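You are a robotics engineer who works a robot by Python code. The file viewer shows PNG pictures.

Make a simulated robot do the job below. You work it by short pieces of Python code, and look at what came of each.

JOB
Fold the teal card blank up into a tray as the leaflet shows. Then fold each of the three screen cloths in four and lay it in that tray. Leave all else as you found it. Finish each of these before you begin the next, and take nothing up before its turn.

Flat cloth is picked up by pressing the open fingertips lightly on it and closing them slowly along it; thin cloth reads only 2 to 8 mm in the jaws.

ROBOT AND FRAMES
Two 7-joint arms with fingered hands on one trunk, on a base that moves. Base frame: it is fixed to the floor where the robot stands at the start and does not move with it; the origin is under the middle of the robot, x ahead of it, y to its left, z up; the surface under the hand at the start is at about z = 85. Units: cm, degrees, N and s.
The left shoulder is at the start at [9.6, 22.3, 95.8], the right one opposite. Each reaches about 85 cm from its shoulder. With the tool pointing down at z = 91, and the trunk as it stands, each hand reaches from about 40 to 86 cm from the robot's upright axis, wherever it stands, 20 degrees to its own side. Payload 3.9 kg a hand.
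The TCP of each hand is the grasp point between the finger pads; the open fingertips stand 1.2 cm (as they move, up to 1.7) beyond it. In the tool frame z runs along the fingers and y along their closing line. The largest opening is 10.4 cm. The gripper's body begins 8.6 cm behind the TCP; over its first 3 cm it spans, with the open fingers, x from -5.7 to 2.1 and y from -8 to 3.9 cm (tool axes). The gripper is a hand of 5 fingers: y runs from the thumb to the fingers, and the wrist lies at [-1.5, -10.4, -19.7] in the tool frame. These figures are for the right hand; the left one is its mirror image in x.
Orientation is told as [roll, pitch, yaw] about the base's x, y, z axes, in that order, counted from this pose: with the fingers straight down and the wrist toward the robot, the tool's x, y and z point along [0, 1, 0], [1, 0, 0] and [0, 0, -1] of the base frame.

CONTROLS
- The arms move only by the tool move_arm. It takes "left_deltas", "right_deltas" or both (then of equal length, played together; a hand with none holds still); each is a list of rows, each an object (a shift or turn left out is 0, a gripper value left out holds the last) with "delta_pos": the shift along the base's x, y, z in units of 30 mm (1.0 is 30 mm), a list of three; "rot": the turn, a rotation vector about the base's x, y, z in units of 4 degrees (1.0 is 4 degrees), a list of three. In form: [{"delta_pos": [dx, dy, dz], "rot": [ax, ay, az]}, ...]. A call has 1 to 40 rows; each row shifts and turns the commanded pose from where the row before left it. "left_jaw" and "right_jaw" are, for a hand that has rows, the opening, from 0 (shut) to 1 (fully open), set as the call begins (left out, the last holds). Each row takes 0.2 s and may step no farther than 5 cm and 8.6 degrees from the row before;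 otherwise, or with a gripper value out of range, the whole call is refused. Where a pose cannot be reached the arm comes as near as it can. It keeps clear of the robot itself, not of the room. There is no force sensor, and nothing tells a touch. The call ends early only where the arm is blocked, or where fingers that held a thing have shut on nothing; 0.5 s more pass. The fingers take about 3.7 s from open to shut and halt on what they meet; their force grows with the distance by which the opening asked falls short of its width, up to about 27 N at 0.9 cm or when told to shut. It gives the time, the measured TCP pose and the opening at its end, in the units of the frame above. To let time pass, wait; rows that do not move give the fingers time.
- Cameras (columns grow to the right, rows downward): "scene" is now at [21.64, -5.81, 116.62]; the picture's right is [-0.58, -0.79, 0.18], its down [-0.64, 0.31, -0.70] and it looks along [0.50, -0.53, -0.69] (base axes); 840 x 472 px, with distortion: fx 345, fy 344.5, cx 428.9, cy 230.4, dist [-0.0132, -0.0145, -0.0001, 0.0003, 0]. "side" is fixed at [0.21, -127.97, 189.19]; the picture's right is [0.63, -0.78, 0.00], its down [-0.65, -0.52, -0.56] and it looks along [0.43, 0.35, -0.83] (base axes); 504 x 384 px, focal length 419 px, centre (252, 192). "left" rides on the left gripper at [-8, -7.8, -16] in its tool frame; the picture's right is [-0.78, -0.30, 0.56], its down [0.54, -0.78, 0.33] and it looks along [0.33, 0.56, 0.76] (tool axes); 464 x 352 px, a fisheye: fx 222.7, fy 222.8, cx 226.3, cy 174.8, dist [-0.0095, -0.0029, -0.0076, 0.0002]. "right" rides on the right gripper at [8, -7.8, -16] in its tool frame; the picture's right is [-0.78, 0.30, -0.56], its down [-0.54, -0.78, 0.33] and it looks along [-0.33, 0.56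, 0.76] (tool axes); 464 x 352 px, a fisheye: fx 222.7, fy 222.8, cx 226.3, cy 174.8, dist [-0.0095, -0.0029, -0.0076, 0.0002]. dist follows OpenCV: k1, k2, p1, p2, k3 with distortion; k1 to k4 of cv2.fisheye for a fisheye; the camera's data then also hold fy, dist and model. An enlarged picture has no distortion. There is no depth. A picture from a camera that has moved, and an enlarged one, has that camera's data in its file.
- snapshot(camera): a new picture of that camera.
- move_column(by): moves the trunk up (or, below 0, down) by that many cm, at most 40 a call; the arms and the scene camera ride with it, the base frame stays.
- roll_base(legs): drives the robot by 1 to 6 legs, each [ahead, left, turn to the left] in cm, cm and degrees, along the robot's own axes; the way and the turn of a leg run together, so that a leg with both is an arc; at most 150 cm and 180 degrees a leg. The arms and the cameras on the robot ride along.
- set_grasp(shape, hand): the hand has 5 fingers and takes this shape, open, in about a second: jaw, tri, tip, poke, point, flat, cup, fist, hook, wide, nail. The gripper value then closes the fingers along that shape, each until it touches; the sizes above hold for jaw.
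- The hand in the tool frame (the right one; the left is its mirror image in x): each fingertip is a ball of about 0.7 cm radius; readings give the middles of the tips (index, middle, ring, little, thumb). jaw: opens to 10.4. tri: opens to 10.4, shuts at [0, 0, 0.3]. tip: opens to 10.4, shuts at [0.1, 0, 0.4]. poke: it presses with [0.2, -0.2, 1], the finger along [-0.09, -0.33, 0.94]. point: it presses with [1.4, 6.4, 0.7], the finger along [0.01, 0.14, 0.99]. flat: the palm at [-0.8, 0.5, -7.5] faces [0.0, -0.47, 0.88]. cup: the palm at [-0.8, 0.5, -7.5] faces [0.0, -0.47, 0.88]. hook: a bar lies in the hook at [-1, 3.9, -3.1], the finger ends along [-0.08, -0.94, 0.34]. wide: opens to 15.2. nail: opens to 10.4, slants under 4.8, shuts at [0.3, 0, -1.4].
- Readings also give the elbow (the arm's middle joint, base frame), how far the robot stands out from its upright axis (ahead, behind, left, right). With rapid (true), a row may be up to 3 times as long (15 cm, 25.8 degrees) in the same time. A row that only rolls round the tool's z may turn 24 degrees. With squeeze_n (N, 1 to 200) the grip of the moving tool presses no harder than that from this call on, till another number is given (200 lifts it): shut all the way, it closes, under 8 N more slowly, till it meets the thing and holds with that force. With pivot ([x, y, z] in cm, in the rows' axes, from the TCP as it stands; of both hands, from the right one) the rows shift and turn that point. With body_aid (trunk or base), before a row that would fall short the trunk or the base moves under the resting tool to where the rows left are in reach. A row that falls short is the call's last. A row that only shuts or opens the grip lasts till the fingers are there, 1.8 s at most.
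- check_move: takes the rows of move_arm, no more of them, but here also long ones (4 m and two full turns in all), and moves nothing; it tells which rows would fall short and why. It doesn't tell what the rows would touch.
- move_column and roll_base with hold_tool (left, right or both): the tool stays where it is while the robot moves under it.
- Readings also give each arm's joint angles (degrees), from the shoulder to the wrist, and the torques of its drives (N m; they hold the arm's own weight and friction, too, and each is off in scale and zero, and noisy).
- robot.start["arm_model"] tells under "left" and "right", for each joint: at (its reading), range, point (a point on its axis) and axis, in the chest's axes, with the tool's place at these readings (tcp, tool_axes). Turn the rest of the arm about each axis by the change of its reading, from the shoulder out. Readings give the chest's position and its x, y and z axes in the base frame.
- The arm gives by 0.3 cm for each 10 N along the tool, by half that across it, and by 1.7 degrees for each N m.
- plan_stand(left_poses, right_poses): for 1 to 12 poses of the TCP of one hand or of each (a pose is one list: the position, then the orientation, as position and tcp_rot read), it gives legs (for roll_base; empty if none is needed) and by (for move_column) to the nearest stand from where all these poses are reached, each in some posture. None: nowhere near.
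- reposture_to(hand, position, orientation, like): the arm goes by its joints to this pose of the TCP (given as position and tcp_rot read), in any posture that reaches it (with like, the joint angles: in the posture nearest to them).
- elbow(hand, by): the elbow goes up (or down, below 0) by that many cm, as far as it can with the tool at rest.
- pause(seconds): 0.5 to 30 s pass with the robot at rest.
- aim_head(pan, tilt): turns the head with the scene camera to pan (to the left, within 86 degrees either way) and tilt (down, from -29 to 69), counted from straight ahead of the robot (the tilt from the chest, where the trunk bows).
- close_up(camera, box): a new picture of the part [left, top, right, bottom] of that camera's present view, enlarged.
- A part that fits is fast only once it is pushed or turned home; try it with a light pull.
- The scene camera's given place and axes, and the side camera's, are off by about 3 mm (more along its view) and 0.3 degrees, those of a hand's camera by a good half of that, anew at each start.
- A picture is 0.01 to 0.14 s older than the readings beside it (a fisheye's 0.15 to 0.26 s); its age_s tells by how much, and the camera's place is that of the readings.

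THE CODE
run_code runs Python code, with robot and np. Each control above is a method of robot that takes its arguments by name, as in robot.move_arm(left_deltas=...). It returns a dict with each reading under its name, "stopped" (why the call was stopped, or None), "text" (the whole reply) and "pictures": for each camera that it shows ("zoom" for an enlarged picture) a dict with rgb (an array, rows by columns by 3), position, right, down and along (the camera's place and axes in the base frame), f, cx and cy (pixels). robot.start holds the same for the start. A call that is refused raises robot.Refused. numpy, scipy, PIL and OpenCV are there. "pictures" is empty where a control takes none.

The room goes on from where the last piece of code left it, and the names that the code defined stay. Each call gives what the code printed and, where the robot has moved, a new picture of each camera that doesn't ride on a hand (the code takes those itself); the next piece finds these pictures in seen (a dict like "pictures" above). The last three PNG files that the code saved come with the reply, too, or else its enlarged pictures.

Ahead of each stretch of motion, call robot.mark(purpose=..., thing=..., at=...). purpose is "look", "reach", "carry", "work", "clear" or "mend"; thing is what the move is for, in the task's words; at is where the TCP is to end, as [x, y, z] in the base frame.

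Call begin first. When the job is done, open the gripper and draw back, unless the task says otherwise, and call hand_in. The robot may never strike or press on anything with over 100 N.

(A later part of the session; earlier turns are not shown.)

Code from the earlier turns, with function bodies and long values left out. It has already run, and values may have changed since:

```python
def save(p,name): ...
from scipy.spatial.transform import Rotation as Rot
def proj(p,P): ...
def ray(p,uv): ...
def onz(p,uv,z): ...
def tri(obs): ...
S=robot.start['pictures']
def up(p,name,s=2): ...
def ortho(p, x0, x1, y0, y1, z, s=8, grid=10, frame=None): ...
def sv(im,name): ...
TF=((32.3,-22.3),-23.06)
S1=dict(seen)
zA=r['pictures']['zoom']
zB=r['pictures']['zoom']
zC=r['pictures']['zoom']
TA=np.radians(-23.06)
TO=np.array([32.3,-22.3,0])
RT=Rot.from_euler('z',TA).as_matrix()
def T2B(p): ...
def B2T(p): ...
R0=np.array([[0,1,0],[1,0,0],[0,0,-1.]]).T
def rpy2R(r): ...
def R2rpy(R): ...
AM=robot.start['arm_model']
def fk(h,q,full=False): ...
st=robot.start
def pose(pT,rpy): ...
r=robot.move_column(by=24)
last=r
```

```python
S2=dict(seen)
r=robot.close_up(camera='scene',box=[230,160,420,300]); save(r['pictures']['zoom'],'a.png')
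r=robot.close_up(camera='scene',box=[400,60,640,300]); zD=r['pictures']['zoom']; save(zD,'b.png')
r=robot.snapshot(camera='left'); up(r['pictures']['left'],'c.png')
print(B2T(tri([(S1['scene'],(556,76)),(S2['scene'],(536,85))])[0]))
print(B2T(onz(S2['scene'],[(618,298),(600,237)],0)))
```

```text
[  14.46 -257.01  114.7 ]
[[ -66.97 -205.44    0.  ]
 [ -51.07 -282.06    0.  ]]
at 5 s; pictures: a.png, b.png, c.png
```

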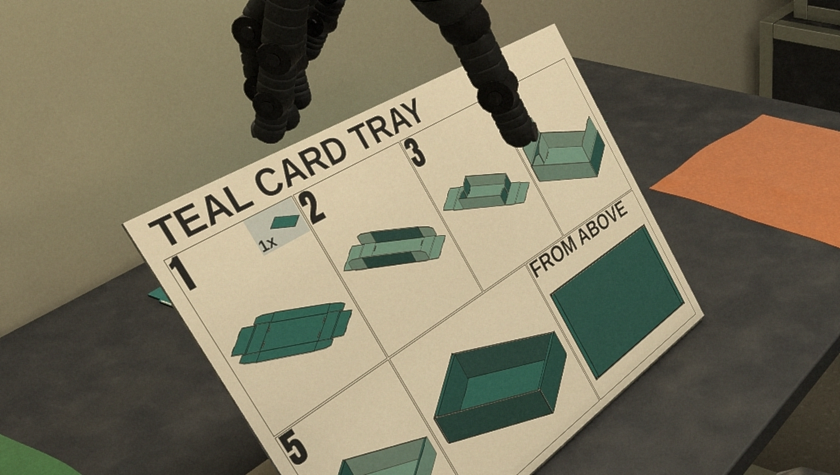

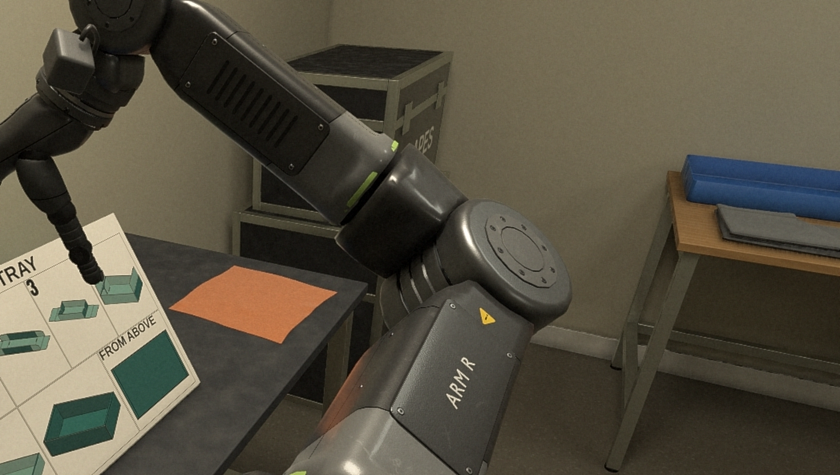

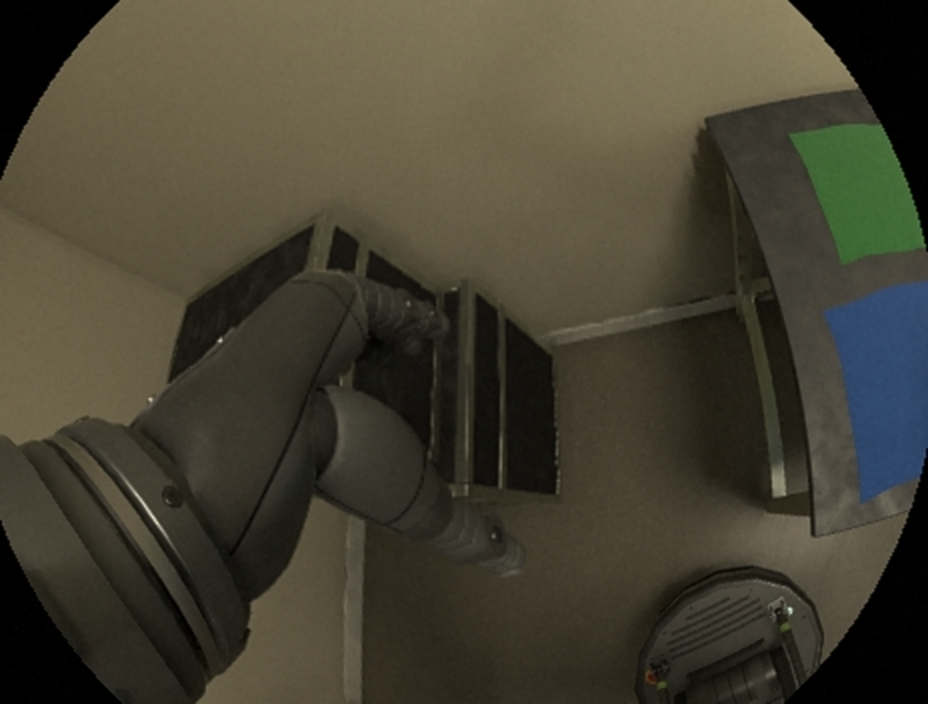

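```python
def leg_to(uv,head_T=0.0):
    x,y,h=last['robot x, y, heading']
    P=T2B([uv[0],uv[1],0]); th=np.radians(head_T-23.06-h)
    d=Rot.from_euler('z',-h,degrees=True).apply(P-np.array([x,y,0]))[:2]
    if abs(th)>1e-4:
        V=np.array([[np.sin(th),-(1-np.cos(th))],[1-np.cos(th),np.sin(th)]])/th
        d=np.linalg.solve(V,d)
    return [float(d[0]),float(d[1]),float(np.degrees(th))]
def stat(r=None):
    r=r or last
    x,y,h=r['robot x, y, heading']
    print('t',r['time'],'stopped',r['stopped'],'base',B2T([x,y,0])[:2],round(h+23.06,1),'chest',B2T(r['chest position']))
    for hd in ('left','right'):
        R=RT.T@rpy2R(r[hd+'_tcp_rot'])
        print(' ',hd,B2T(r[hd+'_position']),R2rpy(R),'w',r[hd+'_width'],r[hd+'_shape'],'elbow',B2T(r[hd+'_elbow']),'q',np.array(r[hd+'_joint angles']))
lg=leg_to([-30,-92]); print(lg)
robot.mark(purpose='reach',thing='teal card blank',at=list(map(float,T2B([20,-97,127]))))
last=robot.roll_base(legs=[lg]); stat()
last=robot.aim_head(pan=0,tilt=54); stat()
```

```text
[-11.855326743732284, -100.21348504660767, -23.16]
t 11.4 stopped None base [-33.21 -89.22] -2.8 chest [-35.96 -89.51 122.28]
  left [ 16.42 -96.71 127.04] [ 0.2   0.3  -2.94] w 10.37 jaw elbow [  0.57 -68.99 131.4 ] q [ 105.2    2.6  -62.7   75.9   60.8 -107.7   63. ]
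  right [ -14.75 -148.47  123.69] [ 0.3   0.2  -2.84] w 10.37 jaw elbow [ -48.52 -140.32  126.6 ] q [ 79.4 119.1 -44.9  99.3 111.2 -87.6 -11.2]
t 13.4 stopped None base [-33.21 -89.22] -2.8 chest [-35.97 -89.58 122.28]
  left [ 16.41 -96.85 127.04] [ 0.2   0.2  -2.94] w 10.37 jaw elbow [  0.61 -69.08 131.4 ] q [ 105.3    2.5  -62.7   75.8   60.7 -107.7   63. ]
  right [ -14.75 -148.59  123.63] [ 0.4   0.2  -2.84] w 10.37 jaw elbow [ -48.52 -140.32  126.6 ] q [ 79.4 119.1 -44.9  99.2 111.2 -87.5 -11.3]
at 13 s; pictures: scene, side
```

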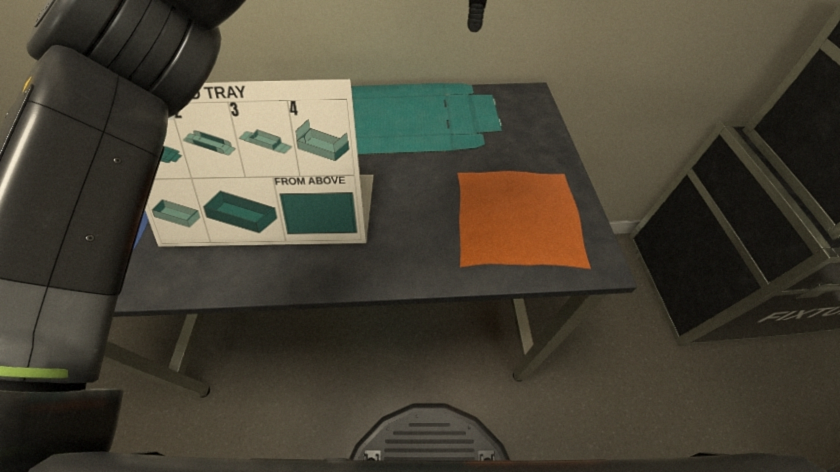

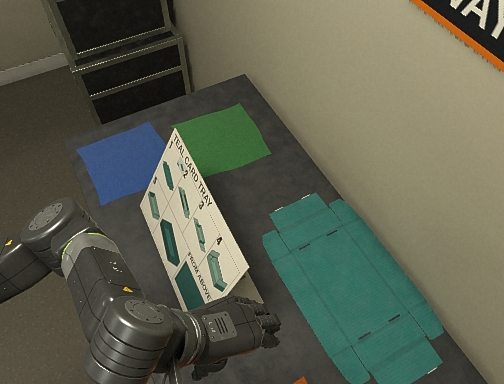

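```python
S3=dict(seen)
sv(ortho(S3['scene'],-30,80,-150,-30,84.8,s=8,frame=TF,grid=10),'a.png')
r=robot.close_up(camera='scene',box=[350,70,520,165]); zE=r['pictures']['zoom']; save(zE,'b.png')
r=robot.snapshot(camera='left'); pl=r['pictures']['left']; up(pl,'c.png')
print(B2T(S3['scene']['position']))
print(B2T(onz(S3['scene'],[(518,378),(205,395)],0)), B2T(onz(S3['scene'],[(633,286),(546,83)],84.8)))
```

```text
[-26.42 -90.09 142.36]
[[   2.38 -125.78    0.  ]
 [   1.42   -5.17    0.  ]] [[  -0.04 -128.86   84.8 ]
 [  66.13 -128.98   84.8 ]]
at 13 s; pictures: a.png, b.png, c.png
```

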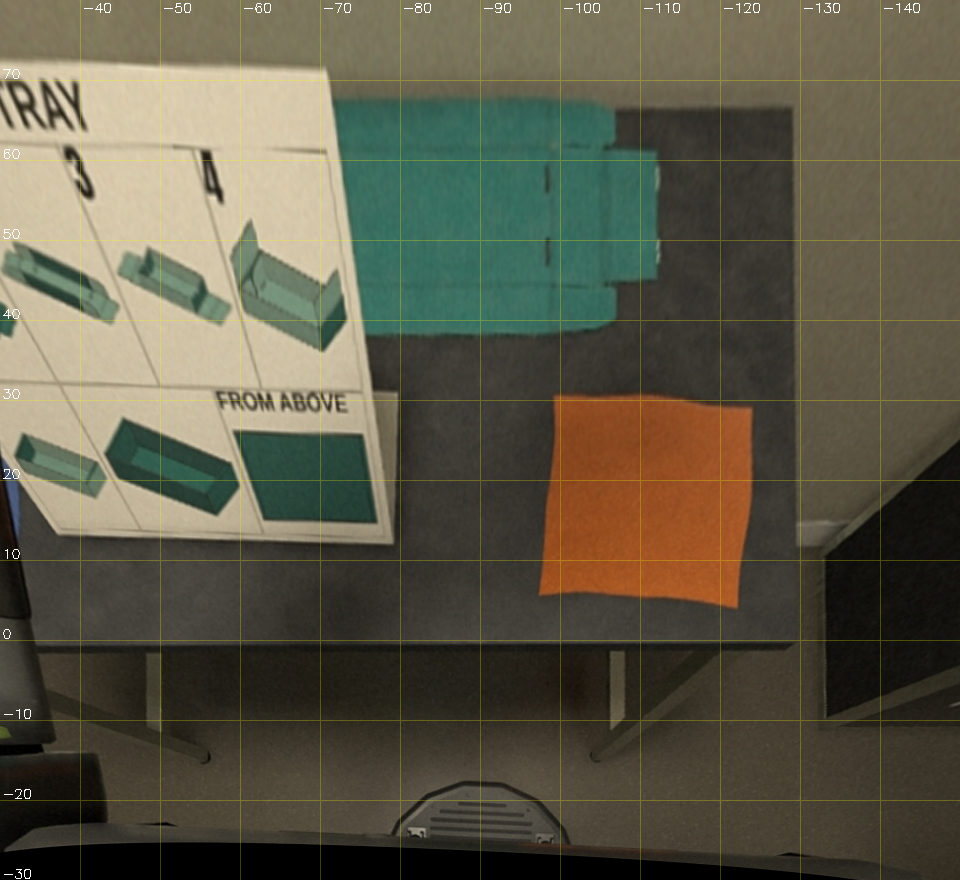

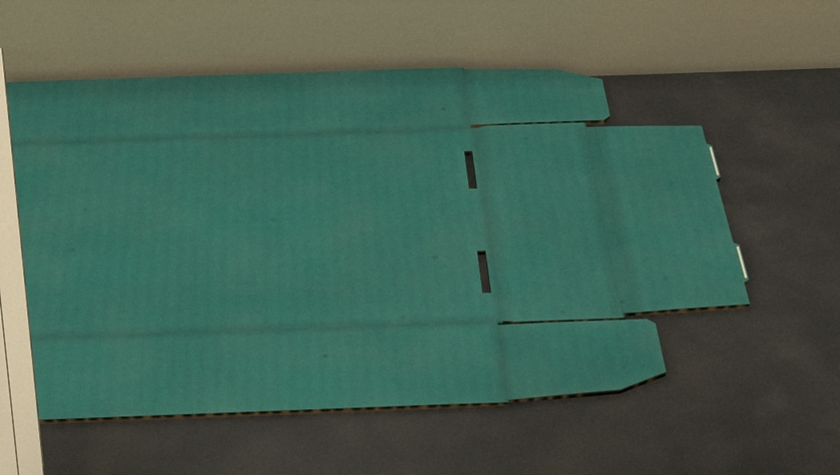

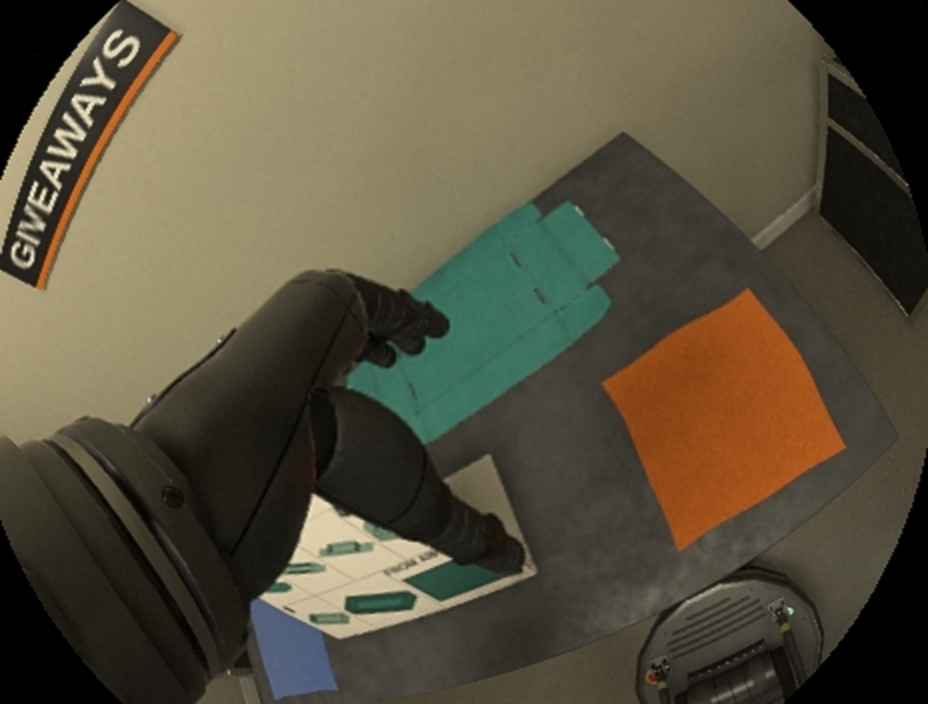

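```python
r=robot.close_up(camera='scene',box=[435,110,515,158]); z1=r['pictures']['zoom']; up(z1,'a.png',1.5)
r=robot.close_up(camera='scene',box=[430,76,510,124]); z2=r['pictures']['zoom']; up(z2,'b.png',1.5)
r=robot.close_up(camera='left',box=[250,90,330,170]); z3=r['pictures']['zoom']; up(z3,'c.png',2.5)
print(z1['f'],z2['f'],z3['f'])
```

```text
3390.2 3369.7 1084.9
at 13 s; pictures: a.png, b.png, c.png
```

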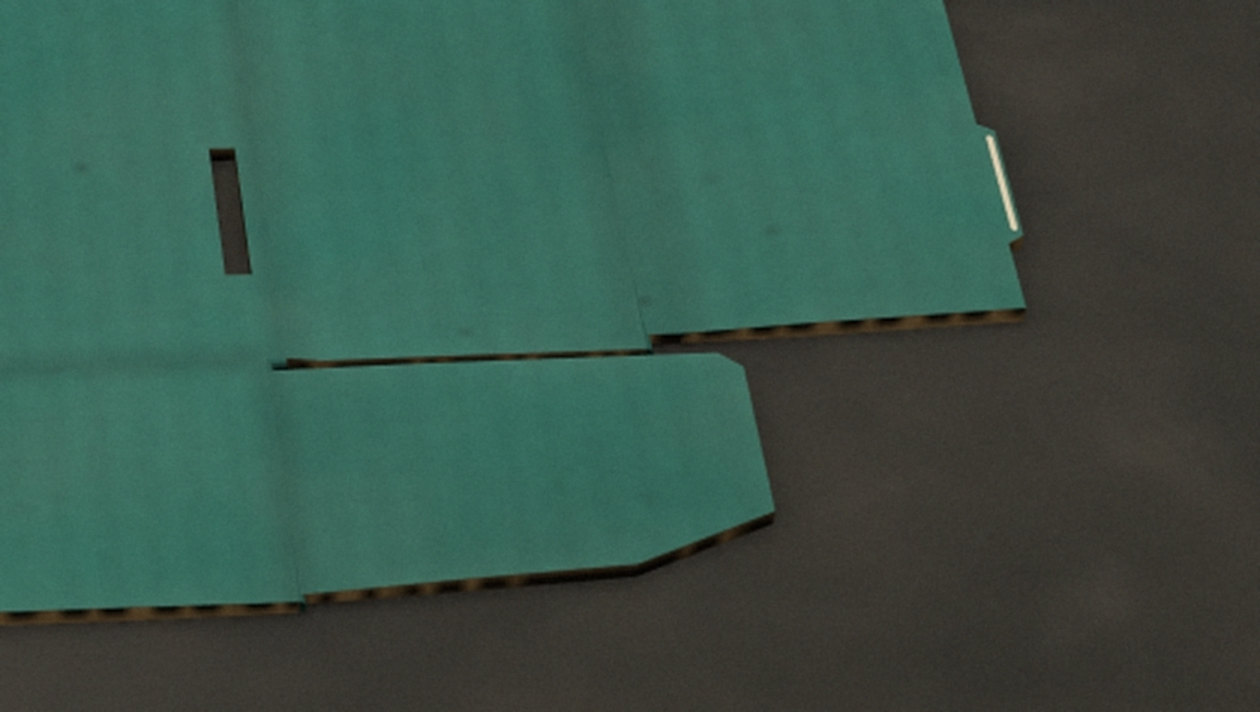

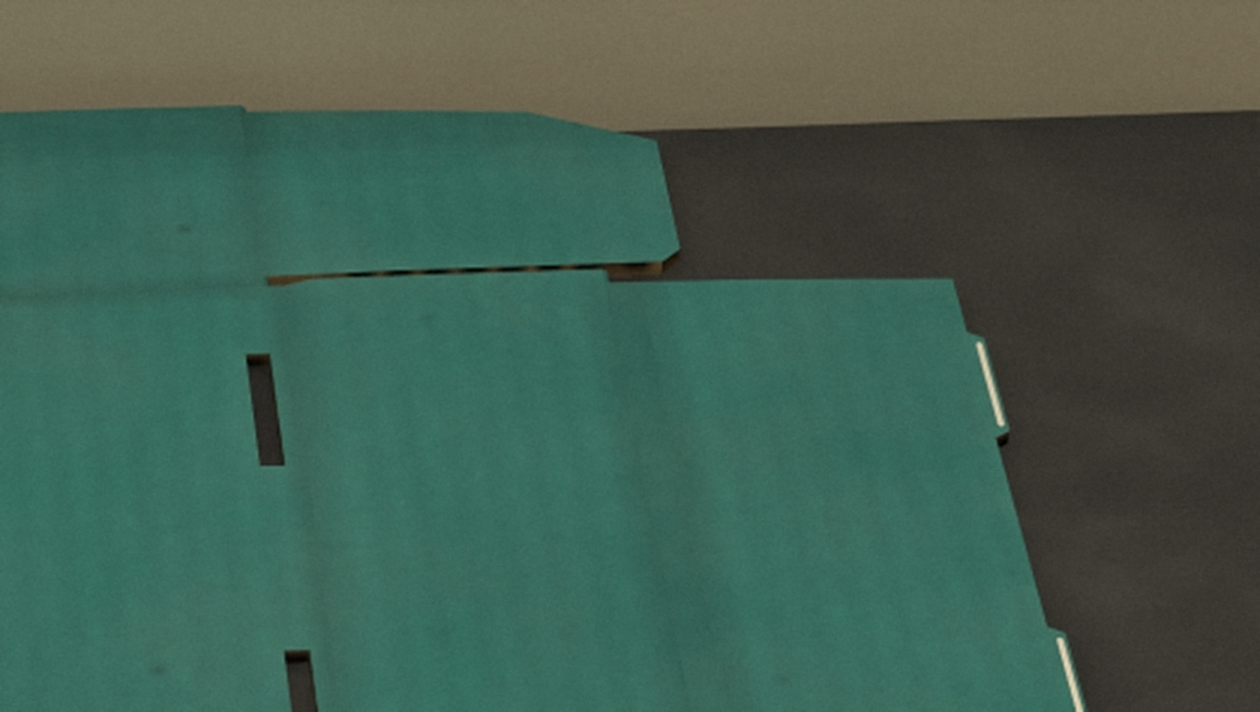

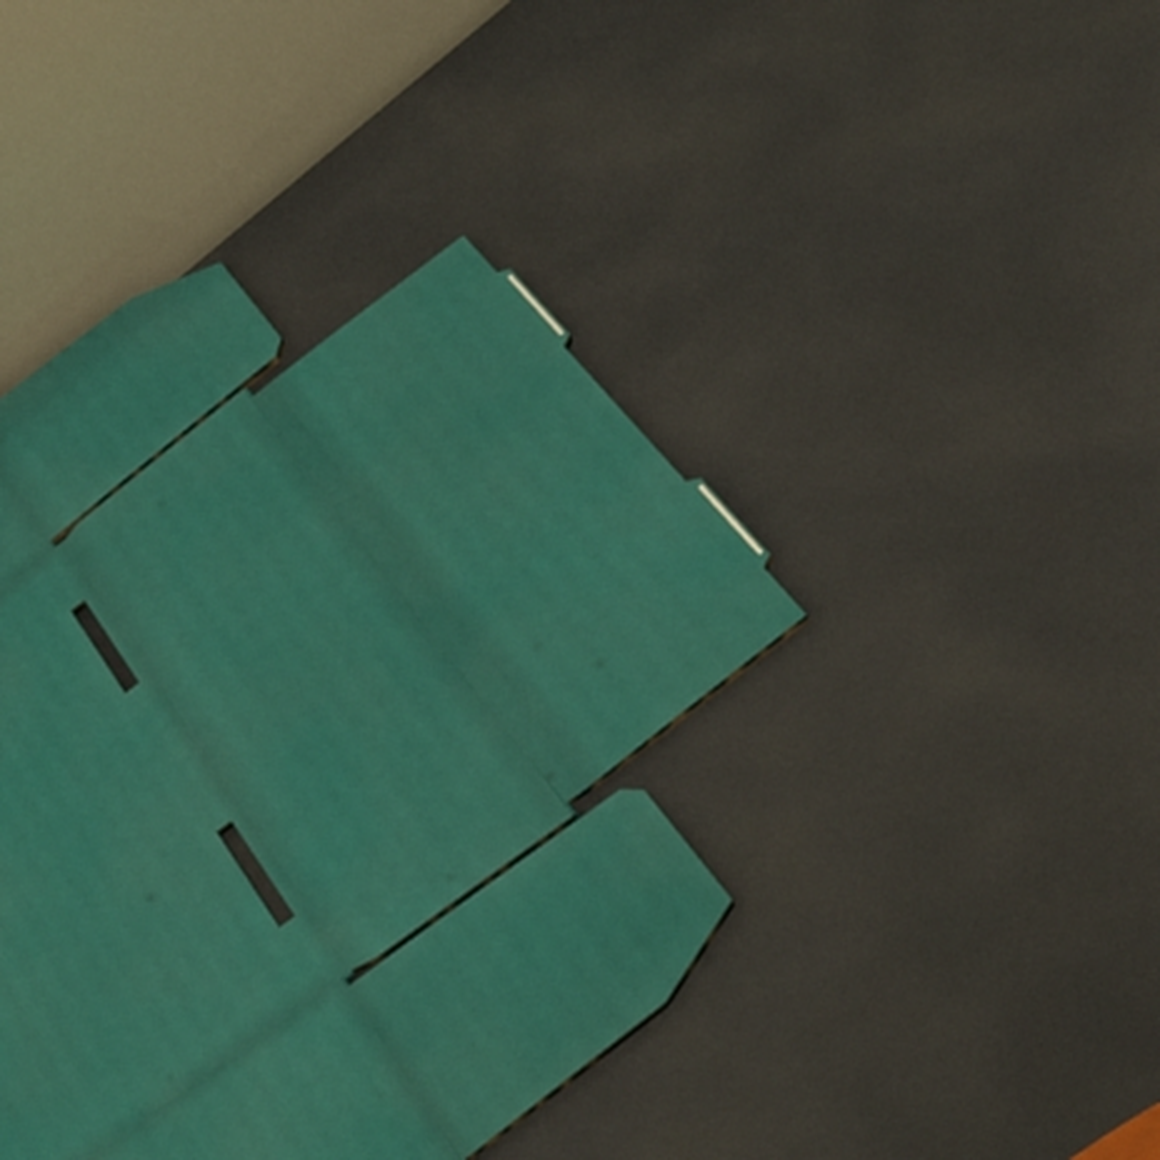

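```python
def sc(p,uv,s): return (p,((uv[0]+0.5)/s-0.5,(uv[1]+0.5)/s-0.5))
pts={
'nslot_far_in':[sc(z1,(210,150),1.5),sc(z3,(218,831),2.5),sc(zB,(335,328),2)],
'nslot_near_out':[sc(z1,(251,273),1.5),sc(z3,(294,917),2.5),sc(zB,(243,401),2)],
'fslot_far_in':[sc(z2,(247,355),1.5),sc(z3,(72,610),2.5),sc(zB,(583,181),2)],
'fslot_near_out':[sc(z2,(284,464),1.5),sc(z3,(138,683),2.5),sc(zB,(495,250),2)],
'inner_far':[sc(z2,(952,279),1.5),sc(z3,(463,236),2.5),sc(zB,(948,586),2)],
'inner_near':[sc(z1,(1024,308),1.5),sc(z3,(806,615),2.5)],
'ear_far_tip':[sc(z2,(657,141),1.5),sc(z3,(221,263),2.5),sc(zB,(958,333),2)],
'ear_near_tip':[sc(z1,(774,511),1.5),sc(z3,(733,902),2.5)],
'ear_near_bend':[sc(z1,(637,563),1.5),sc(z3,(664,1002),2.5),sc(zB,(135,735),2)],
'farwall':[sc(z2,(244,106),1.5),sc(zB,(813,67),2)],
'nearwall':[sc(z1,(303,602),1.5),sc(zB,(5,553),2)],
'outer_near':[sc(z1,(651,349),1.5),sc(z3,(577,813),2.5),sc(zB,(320,666),2)],
'outer_far':[sc(z2,(607,270),1.5),sc(z3,(246,391),2.5),sc(zB,(806,363),2)],
'junc_near':[sc(z1,(273,366),1.5),sc(z3,(347,981),2.5),sc(zB,(177,450),2)],
'junc_far':[sc(z2,(267,281),1.5),sc(z3,(54,542),2.5),sc(zB,(660,160),2)],
}
for k,o in pts.items():
    X,e=tri(o); s=''
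    if o[-1][0] is zB: s+=' scene+side '+str(B2T(tri([o[0],o[-1]])[0]))
    if o[1][0] is z3: s+=' scene+left '+str(B2T(tri(o[:2])[0]))
    print(k,B2T(X),np.array(e),s)
# left end from the side camera
for k,uv in dict(inner_near=(129,241),inner_far=(557,41),slot1=(401,558),slot1b=(507,518),slot2=(655,429),slot2b=(757,392),jn=(326,588),jf=(812,345),nearwall=(151,680),farwall=(972,266),outer_near=(218,415),outer_far=(692,187),earn=(69,435),earf=(775,96),tab1=(181,208),tab1b=(260,171),tab2=(425,95),tab2b=(503,58)).items():
    print(k,B2T(onz(*sc(zA,uv,2),84.8))[0])
```

```text
nslot_far_in [ 51.4  -98.21  84.2 ] [0.36 0.48 0.29]  scene+side [ 51.17 -98.18  84.07] scene+left [ 52.74 -98.32  82.98]
nslot_near_out [ 47.73 -98.63  84.3 ] [0.36 0.46 0.29]  scene+side [ 47.49 -98.62  84.2 ] scene+left [ 48.89 -98.75  83.19]
fslot_far_in [ 60.61 -98.2   84.22] [0.38 0.51 0.28]  scene+side [ 60.44 -98.18  84.  ] scene+left [ 62.35 -98.31  82.83]
fslot_near_out [ 56.92 -98.62  84.34] [0.38 0.5  0.28]  scene+side [ 56.73 -98.6   84.15] scene+left [ 58.5  -98.74  83.  ]
inner_far [  62.15 -112.19   84.39] [0.38 0.51 0.28]  scene+side [  62.01 -112.15   84.14] scene+left [  64.32 -112.73   82.65]
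inner_near [  47.33 -112.66   83.  ] [0.18 0.18]  scene+left [  47.33 -112.66   83.  ]
ear_far_tip [  67.33 -107.     84.31] [0.39 0.5  0.28]  scene+side [  67.22 -106.96   84.03] scene+left [  69.56 -107.37   82.63]
ear_near_tip [  41.84 -107.3    83.27] [0.2 0.2]  scene+left [  41.84 -107.3    83.27]
ear_near_bend [  39.74 -104.52   84.3 ] [0.33 0.44 0.29]  scene+side [  39.47 -104.5    84.28] scene+left [  40.69 -104.74   83.25]
farwall [ 68.93 -98.74  84.01] [0.2 0.2]  scene+side [ 68.93 -98.74  84.01]
nearwall [ 39.07 -98.82  84.03] [0.21 0.21]  scene+side [ 39.07 -98.82  84.03]
outer_near [  45.33 -105.51   84.25] [0.32 0.45 0.29]  scene+side [  45.08 -105.47   84.19] scene+left [  46.52 -105.78   83.05]
outer_far [  62.81 -105.47   84.37] [0.36 0.49 0.23]  scene+side [  62.68 -105.47   84.12] scene+left [  64.68 -105.74   82.89]
junc_near [ 45.28 -98.83  84.22] [0.34 0.47 0.29]  scene+side [ 45.01 -98.82  84.15] scene+left [ 46.41 -98.95  83.09]
junc_far [ 63.09 -98.8   84.19] [0.38 0.52 0.28]  scene+side [ 62.93 -98.76  83.95] scene+left [ 65.03 -98.93  82.68]
inner_near [ 45.64 -57.24  84.8 ]
inner_far [ 61.77 -57.23  84.8 ]
slot1 [ 47.38 -70.76  84.8 ]
slot1b [ 50.92 -71.14  84.8 ]
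slot2 [ 56.57 -70.73  84.8 ]
slot2b [ 60.07 -71.14  84.8 ]
jn [ 44.88 -70.54  84.8 ]
jf [ 62.53 -70.58  84.8 ]
nearwall [ 38.79 -70.66  84.8 ]
farwall [ 68.63 -70.62  84.8 ]
outer_near [ 44.98 -63.96  84.8 ]
outer_far [ 62.5  -64.01  84.8 ]
earn [ 40.6  -62.39  84.8 ]
earf [ 66.83 -62.39  84.8 ]
tab1 [ 47.7  -56.96  84.8 ]
tab1b [ 50.62 -56.95  84.8 ]
tab2 [ 56.83 -56.98  84.8 ]
tab2b [ 59.85 -56.96  84.8 ]
at 13 s; pictures: none, as the robot has not moved
```

```python
r=robot.close_up(camera='scene',box=[440,0,520,45]); save(r['pictures']['zoom'],'a.png')
r=robot.close_up(camera='left',box=[160,125,240,195]); up(r['pictures']['zoom'],'b.png',2)
r=robot.close_up(camera='left',box=[205,235,285,305]); up(r['pictures']['zoom'],'c.png',2)
```

```text
at 13 s; pictures: a.png, b.png, c.png
```

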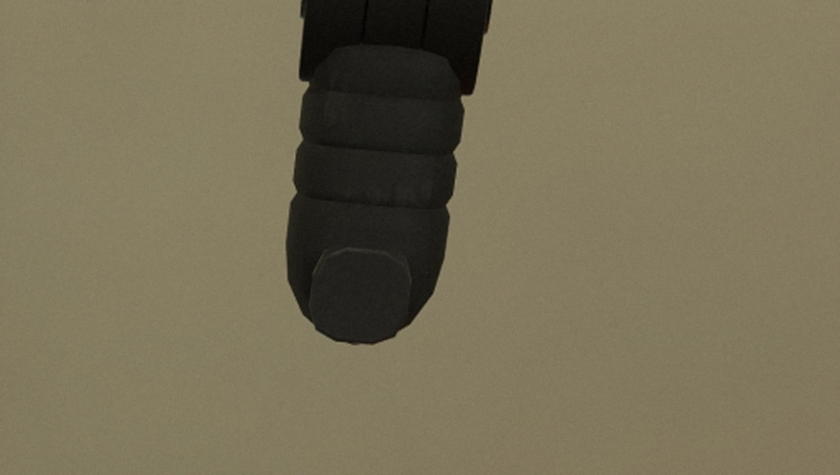

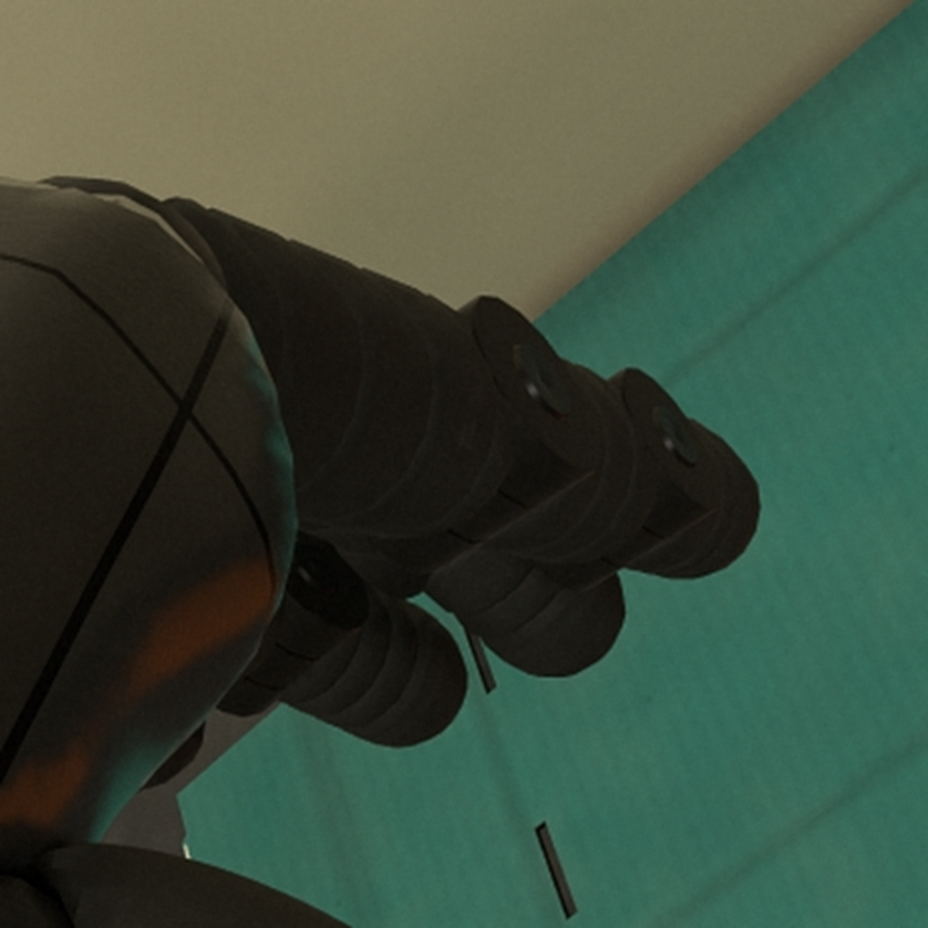

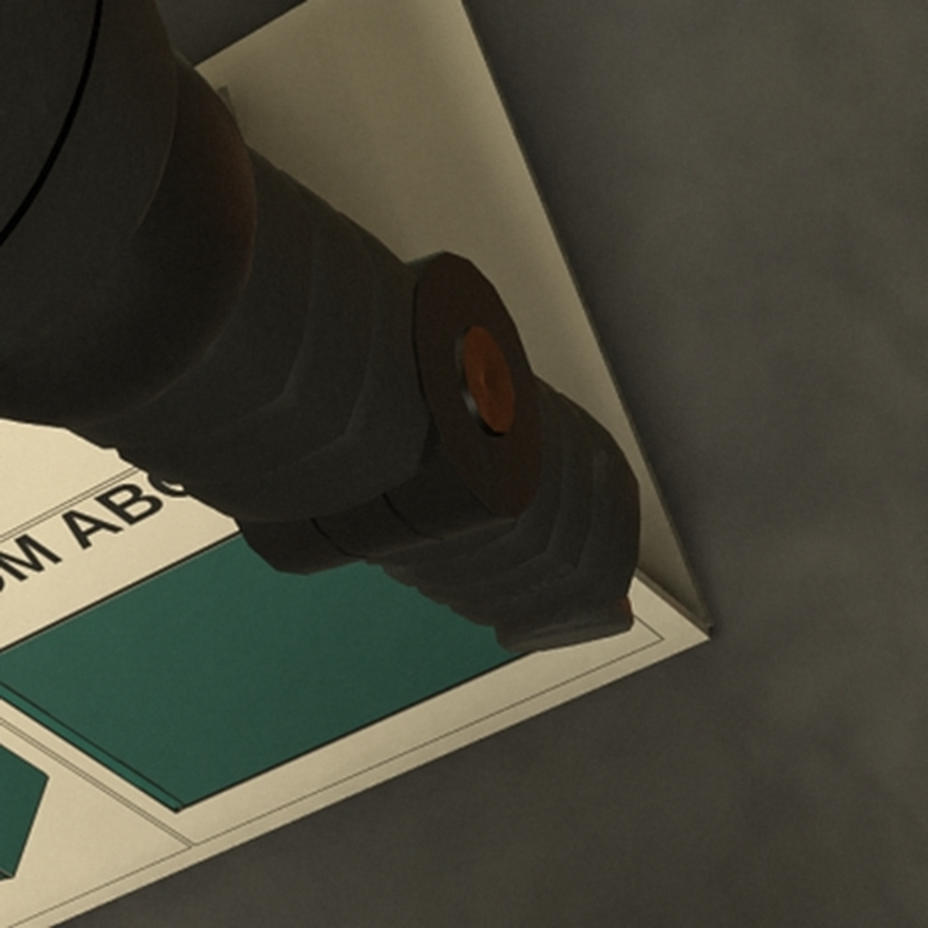

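```python
lg=leg_to([-14.0,-93.5],0); print(lg)
robot.mark(purpose='reach',thing='teal card blank',at=list(map(float,T2B([36,-98.5,127]))))
last=robot.roll_base(legs=[lg]); stat()
```

```text
[19.31018852779966, -3.80689082333817, 2.84]
t 15.6 stopped None base [-14.2  -93.75] 0.4 chest [-16.85 -94.17 122.28]
  left [ 35.83 -98.8  127.01] [ 0.2   0.3  -0.04] w 10.37 jaw elbow [ 18.63 -71.84 131.39] q [ 105.3    2.5  -62.7   75.8   60.7 -107.7   63. ]
  right [   7.32 -152.03  123.63] [0.4  0.2  0.06] w 10.37 jaw elbow [ -26.88 -145.45  126.6 ] q [ 79.4 119.1 -44.9  99.2 111.2 -87.5 -11.3]
at 16 s; pictures: scene, side
```

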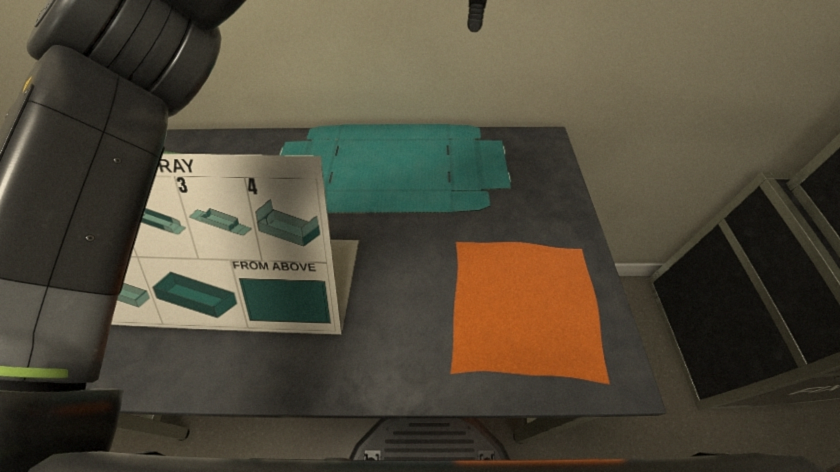

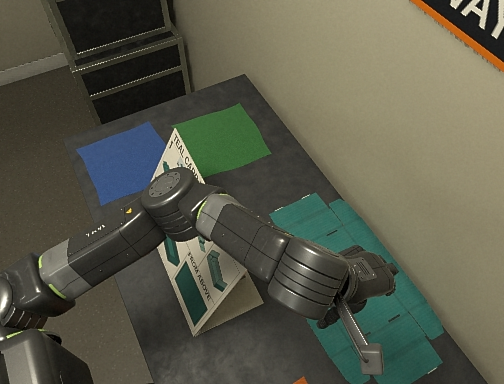

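```python
S4=dict(seen)
r=robot.close_up(camera='scene',box=[420,115,600,220]); z4=r['pictures']['zoom']; up(z4,'a.png',1.5)
r=robot.close_up(camera='scene',box=[270,115,450,220]); z5=r['pictures']['zoom']; up(z5,'b.png',1.5)
r=robot.snapshot(camera='left'); pl2=r['pictures']['left']; up(pl2,'c.png',2.5)
```

```text
at 16 s; pictures: a.png, b.png, c.png
```

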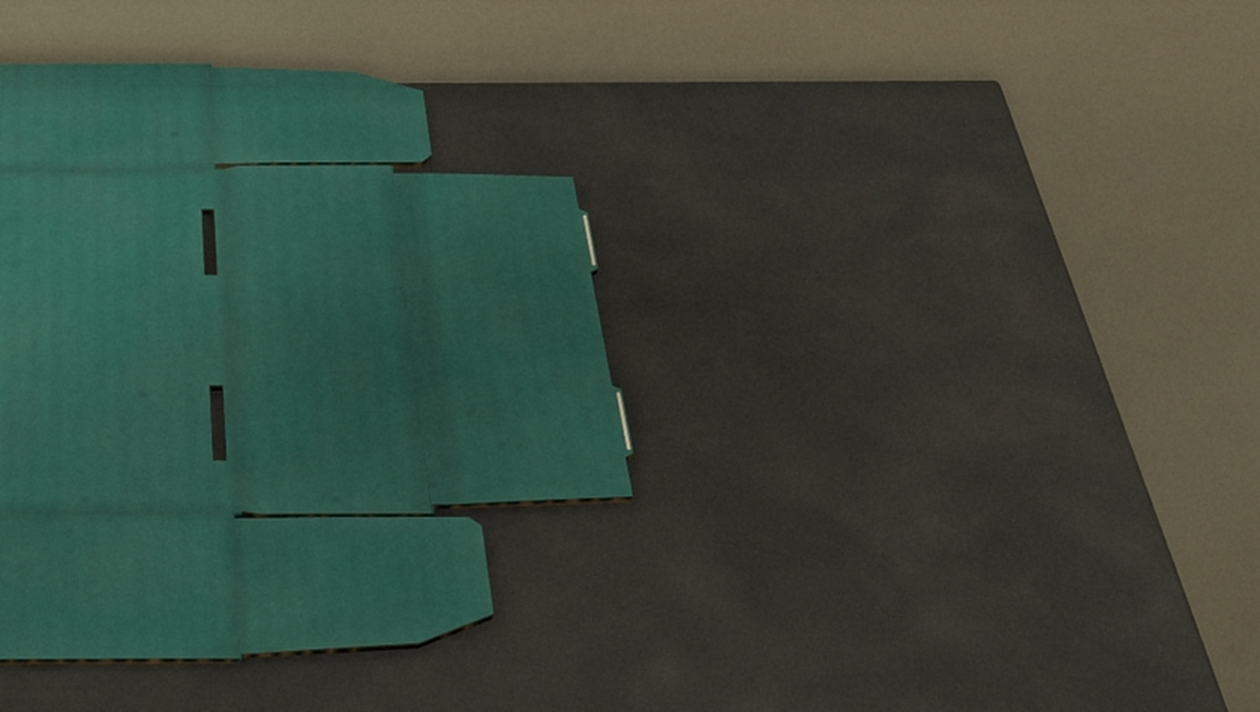

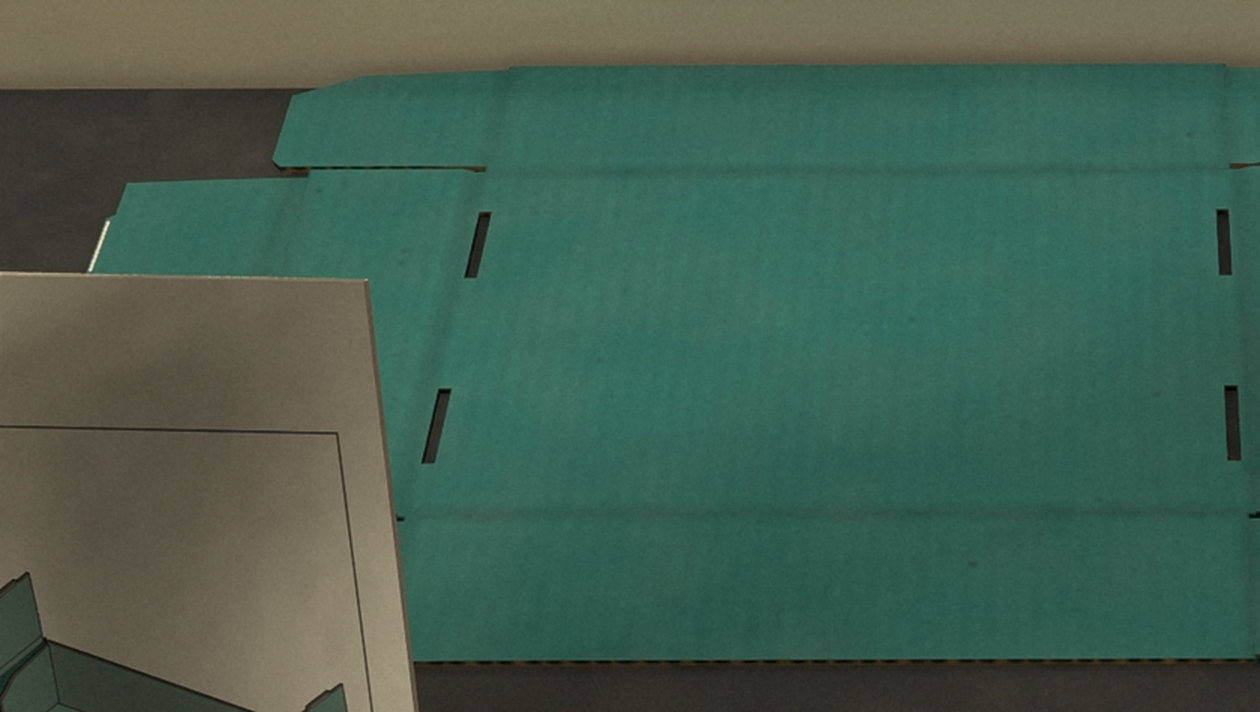

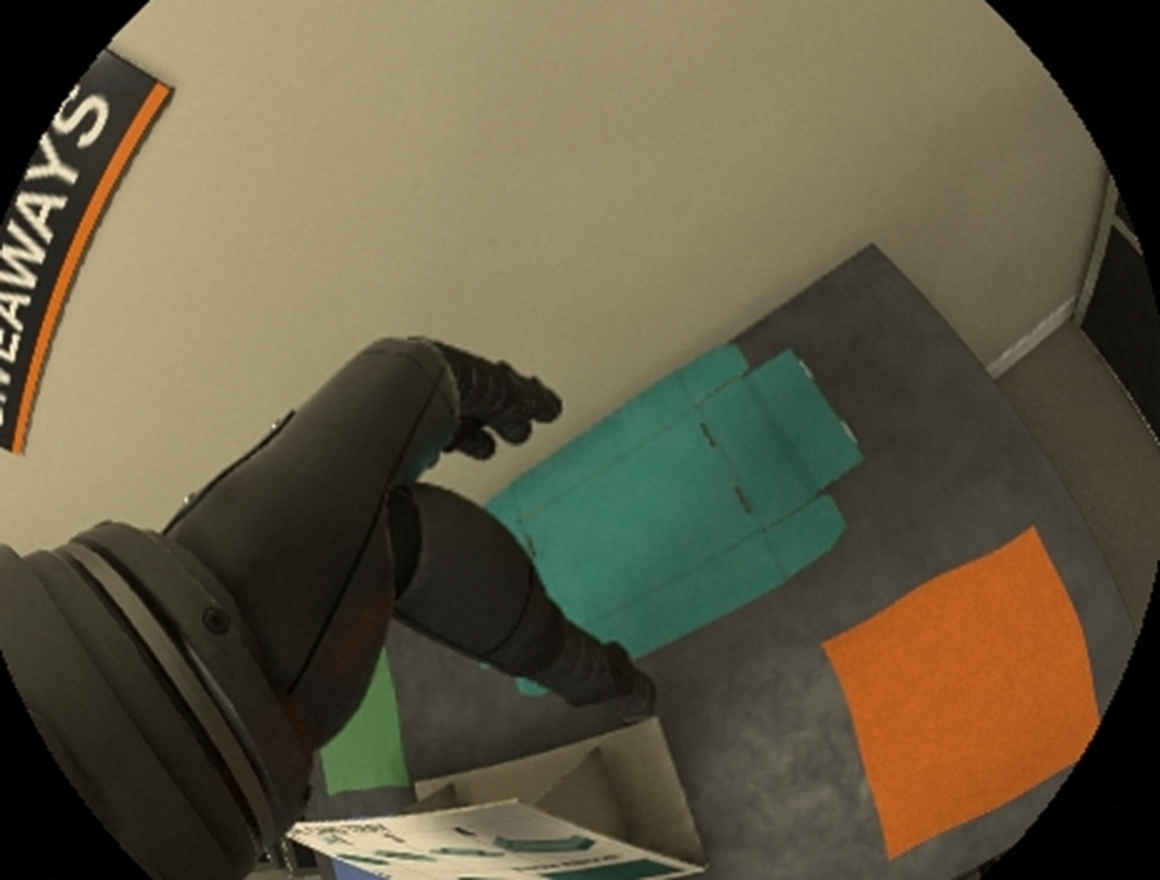

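```python
from scipy.optimize import least_squares
OBS=[]  # name, cam, pic, uv, sigma(px in that pic), dz
def add(cam,p,s,d,sig=1.0):
    for k,uv in d.items(): OBS.append((k,cam,p,sc(p,uv,s)[1],sig))
for k,o in pts.items():
    for p,uv in o: OBS.append((k,'side' if p is zB else 'left' if p is z3 else 'scene',p,uv,1.5))
add('scene',z4,1.5,dict(nslot_far_in=(210,386),nslot_near_out=(226,460),fslot_far_in=(202,210),fslot_near_out=(217,274),inner_far=(573,177),inner_near=(632,496),ear_far_tip=(423,91),ear_near_tip=(493,614),ear_near_bend=(419,643),farwall=(211,65),nearwall=(241,656),outer_near=(434,512),outer_far=(393,166),junc_near=(235,515),junc_far=(216,166),T_fr=(999,81)))
add('scene',z5,1.5,dict(Linner_far=(127,183),Learf=(291,96),Lfarwall=(510,67),Ljf=(486,170),Lslot2=(465,277),Lslot2b=(491,213),Lslot1=(422,463),Lslot1b=(451,389),Ljn=(404,519),Louter_far=(311,170)))
add('side',zA,2,dict(Linner_near=(129,241),Linner_far=(557,41),Lslot1=(401,558),Lslot1b=(507,518),Lslot2=(655,429),Lslot2b=(757,392),Ljn=(326,588),Ljf=(812,345),Lnearwall=(151,680),Lfarwall=(972,266),Louter_near=(218,415),Louter_far=(692,187),Learn=(69,435),Learf=(775,96)))
add('scene',zC,1,dict(Linner_far=(157,228),Linner_near=(506,413),Learf=(191,169),Lfarwall=(349,148),Ljf=(463,205),Louter_far=(313,211),Lslot2b=(527,228)),2)
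add('left',pl2,2.5,dict(inner_far=(793,349),inner_near=(863,457),ear_near_tip=(847,525),T_fr=(872,243),C_ofl=(823,645),C_ofr=(1034,526),C_onl=(890,859)),0.7)
add('left',pl,2,dict(T_fr=(622,132),T_nr=(897,437),C_ofl=(602,384),C_ofr=(750,289),C_onr=(846,447),C_onl=(679,550)),0.7)
add('scene',S3['scene'],1,dict(C_ofl=(458,172),C_ofr=(565,174),C_onr=(591,268),C_onl=(459,265),T_nr=(635,287),T_fr=(546,83)))
add('scene',S4['scene'],1,dict(C_ofl=(457,242),C_ofr=(583,249),C_onr=(610,383),C_onl=(451,373),T_nr=(664,412)))
add('side',S['side'],1,dict(C_ofl=(304,377),T_fl=(244,74),T_nl=(64,139),C_gfl=(240,103),C_bnl=(76,150)))
add('scene',S['scene'],1,dict(T_fl=(367,73),T_nl=(437,335),C_gfl=(431,92),C_bnl=(490,303)))
add('scene',S1['scene'],1,dict(T_nl=(118,435),C_gfl=(9,134),C_bnl=(179,361)))
add('scene',S2['scene'],1,dict(T_fl=(13,366),C_gfl=(91,340),C_ofl=(394,215),C_ofr=(425,194),C_onr=(479,206),C_onl=(449,234)))
add('right',S['right'],2,dict(T_nl=(76,131),T_fl=(486,55),C_bnl=(119,165),C_gfl=(512,106)),0.8)
CAMS=['scene','side','left','right']; CAL={c:np.zeros(6) for c in CAMS}
def corr(p,e):
    M=np.stack([p['right'],p['down'],p['along']],1); U,_,Vt=np.linalg.svd(M); M=U@Vt
    M2=M@Rot.from_rotvec(np.radians(e[:3])).as_matrix()
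    q=dict(p); q['position']=p['position']+M@e[3:]; q['right'],q['down'],q['along']=M2.T
    return q
def bundle(OBS,extra=None):
    names=sorted(set(o[0] for o in OBS)); X0=[]
    for n in names:
        o=[o for o in OBS if o[0]==n][0]; X0.append(onz(o[2],o[3],84.6)[0][:2])
    def res(x):
        cal={c:x[6*i:6*i+6] for i,c in enumerate(CAMS)}; zc=x[24]; X=x[25:].reshape(-1,2); out=[]; cache={}
        for n,c,p,uv,sg in OBS:
            if id(p) not in cache: cache[id(p)]=corr(p,cal[c])
            z=zc-0.3 if n[:2]=='T_' else zc-0.2 if n[:2]=='C_' else zc
            out+=list((proj(cache[id(p)],[*X[names.index(n)],z])[0]-uv)/np.hypot(sg,p['f']*0.0008))
        for c in CAMS:
            k=0.6 if c in('left','right') else 1
            out+=list(cal[c]/(k*np.array([.25,.25,.25,.25,.25,.4])))
        if extra: out.append((zc-extra[0])/extra[1])
        return np.array(out)
    s=least_squares(res,np.r_[np.zeros(24),84.6,np.array(X0).ravel()],loss='soft_l1')
    cov=np.linalg.inv(s.jac.T@s.jac)
    return s,names,cov
s,names,cov=bundle(OBS)
for i,c in enumerate(CAMS): CAL[c]=s.x[6*i:6*i+6]; print(c,CAL[c],np.sqrt(np.diag(cov))[6*i:6*i+6])
ZC=s.x[24]; print('card top',ZC,np.sqrt(cov[24,24]),'rms',np.sqrt(np.mean(s.fun**2)))
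PT={n:B2T([*xy,ZC]) for n,xy in zip(names,s.x[25:].reshape(-1,2))}
for n in PT: print(n,PT[n][:2])
```

```text
scene [ 0.34 -0.1   0.11  0.02 -0.26 -0.29] [0.07 0.07 0.06 0.13 0.18 0.14]
side [ 0.04 -0.01 -0.11  0.05 -0.05 -0.62] [0.12 0.1  0.1  0.21 0.22 0.24]
left [-0.07  0.   -0.05  0.02  0.1  -0.26] [0.11 0.11 0.11 0.13 0.15 0.18]
right [-0.04 -0.1  -0.1  -0.09  0.11 -0.01] [0.14 0.16 0.17 0.17 0.16 0.19]
card top 85.27523988492995 0.17154273987708857 rms 0.45968080611841305
C_bnl [ 2.64 -6.87]
C_gfl [ 59.32 -13.34]
C_ofl [ 31.25 -99.36]
C_ofr [  29.54 -124.24]
C_onl [  6.33 -97.35]
C_onr [   4.58 -122.29]
Learf [ 66.85 -62.51]
Learn [ 40.58 -62.58]
Lfarwall [ 68.66 -70.72]
Linner_far [ 61.78 -57.35]
Linner_near [ 45.61 -57.41]
Ljf [ 62.55 -70.72]
Ljn [ 44.86 -70.75]
Lnearwall [ 38.77 -70.85]
Louter_far [ 62.54 -64.11]
Louter_near [ 44.97 -64.13]
Lslot1 [ 47.39 -70.93]
Lslot1b [ 50.91 -71.32]
Lslot2 [ 56.59 -70.89]
Lslot2b [ 60.04 -71.33]
T_fl [67.22  0.11]
T_fr [  67.91 -129.55]
T_nl [-0.16  0.03]
T_nr [   0.37 -129.4 ]
ear_far_tip [  66.96 -107.  ]
ear_near_bend [  39.48 -104.56]
ear_near_tip [  40.66 -107.04]
farwall [ 68.65 -98.82]
fslot_far_in [ 60.17 -98.26]
fslot_near_out [ 56.63 -98.68]
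inner_far [  61.88 -112.18]
inner_near [  45.78 -112.2 ]
junc_far [ 62.62 -98.85]
junc_near [ 44.94 -98.9 ]
nearwall [ 38.92 -98.89]
nslot_far_in [ 50.99 -98.27]
nslot_near_out [ 47.44 -98.7 ]
outer_far [  62.53 -105.49]
outer_near [  45.03 -105.53]
at 16 s; pictures: none, as the robot has not moved
```

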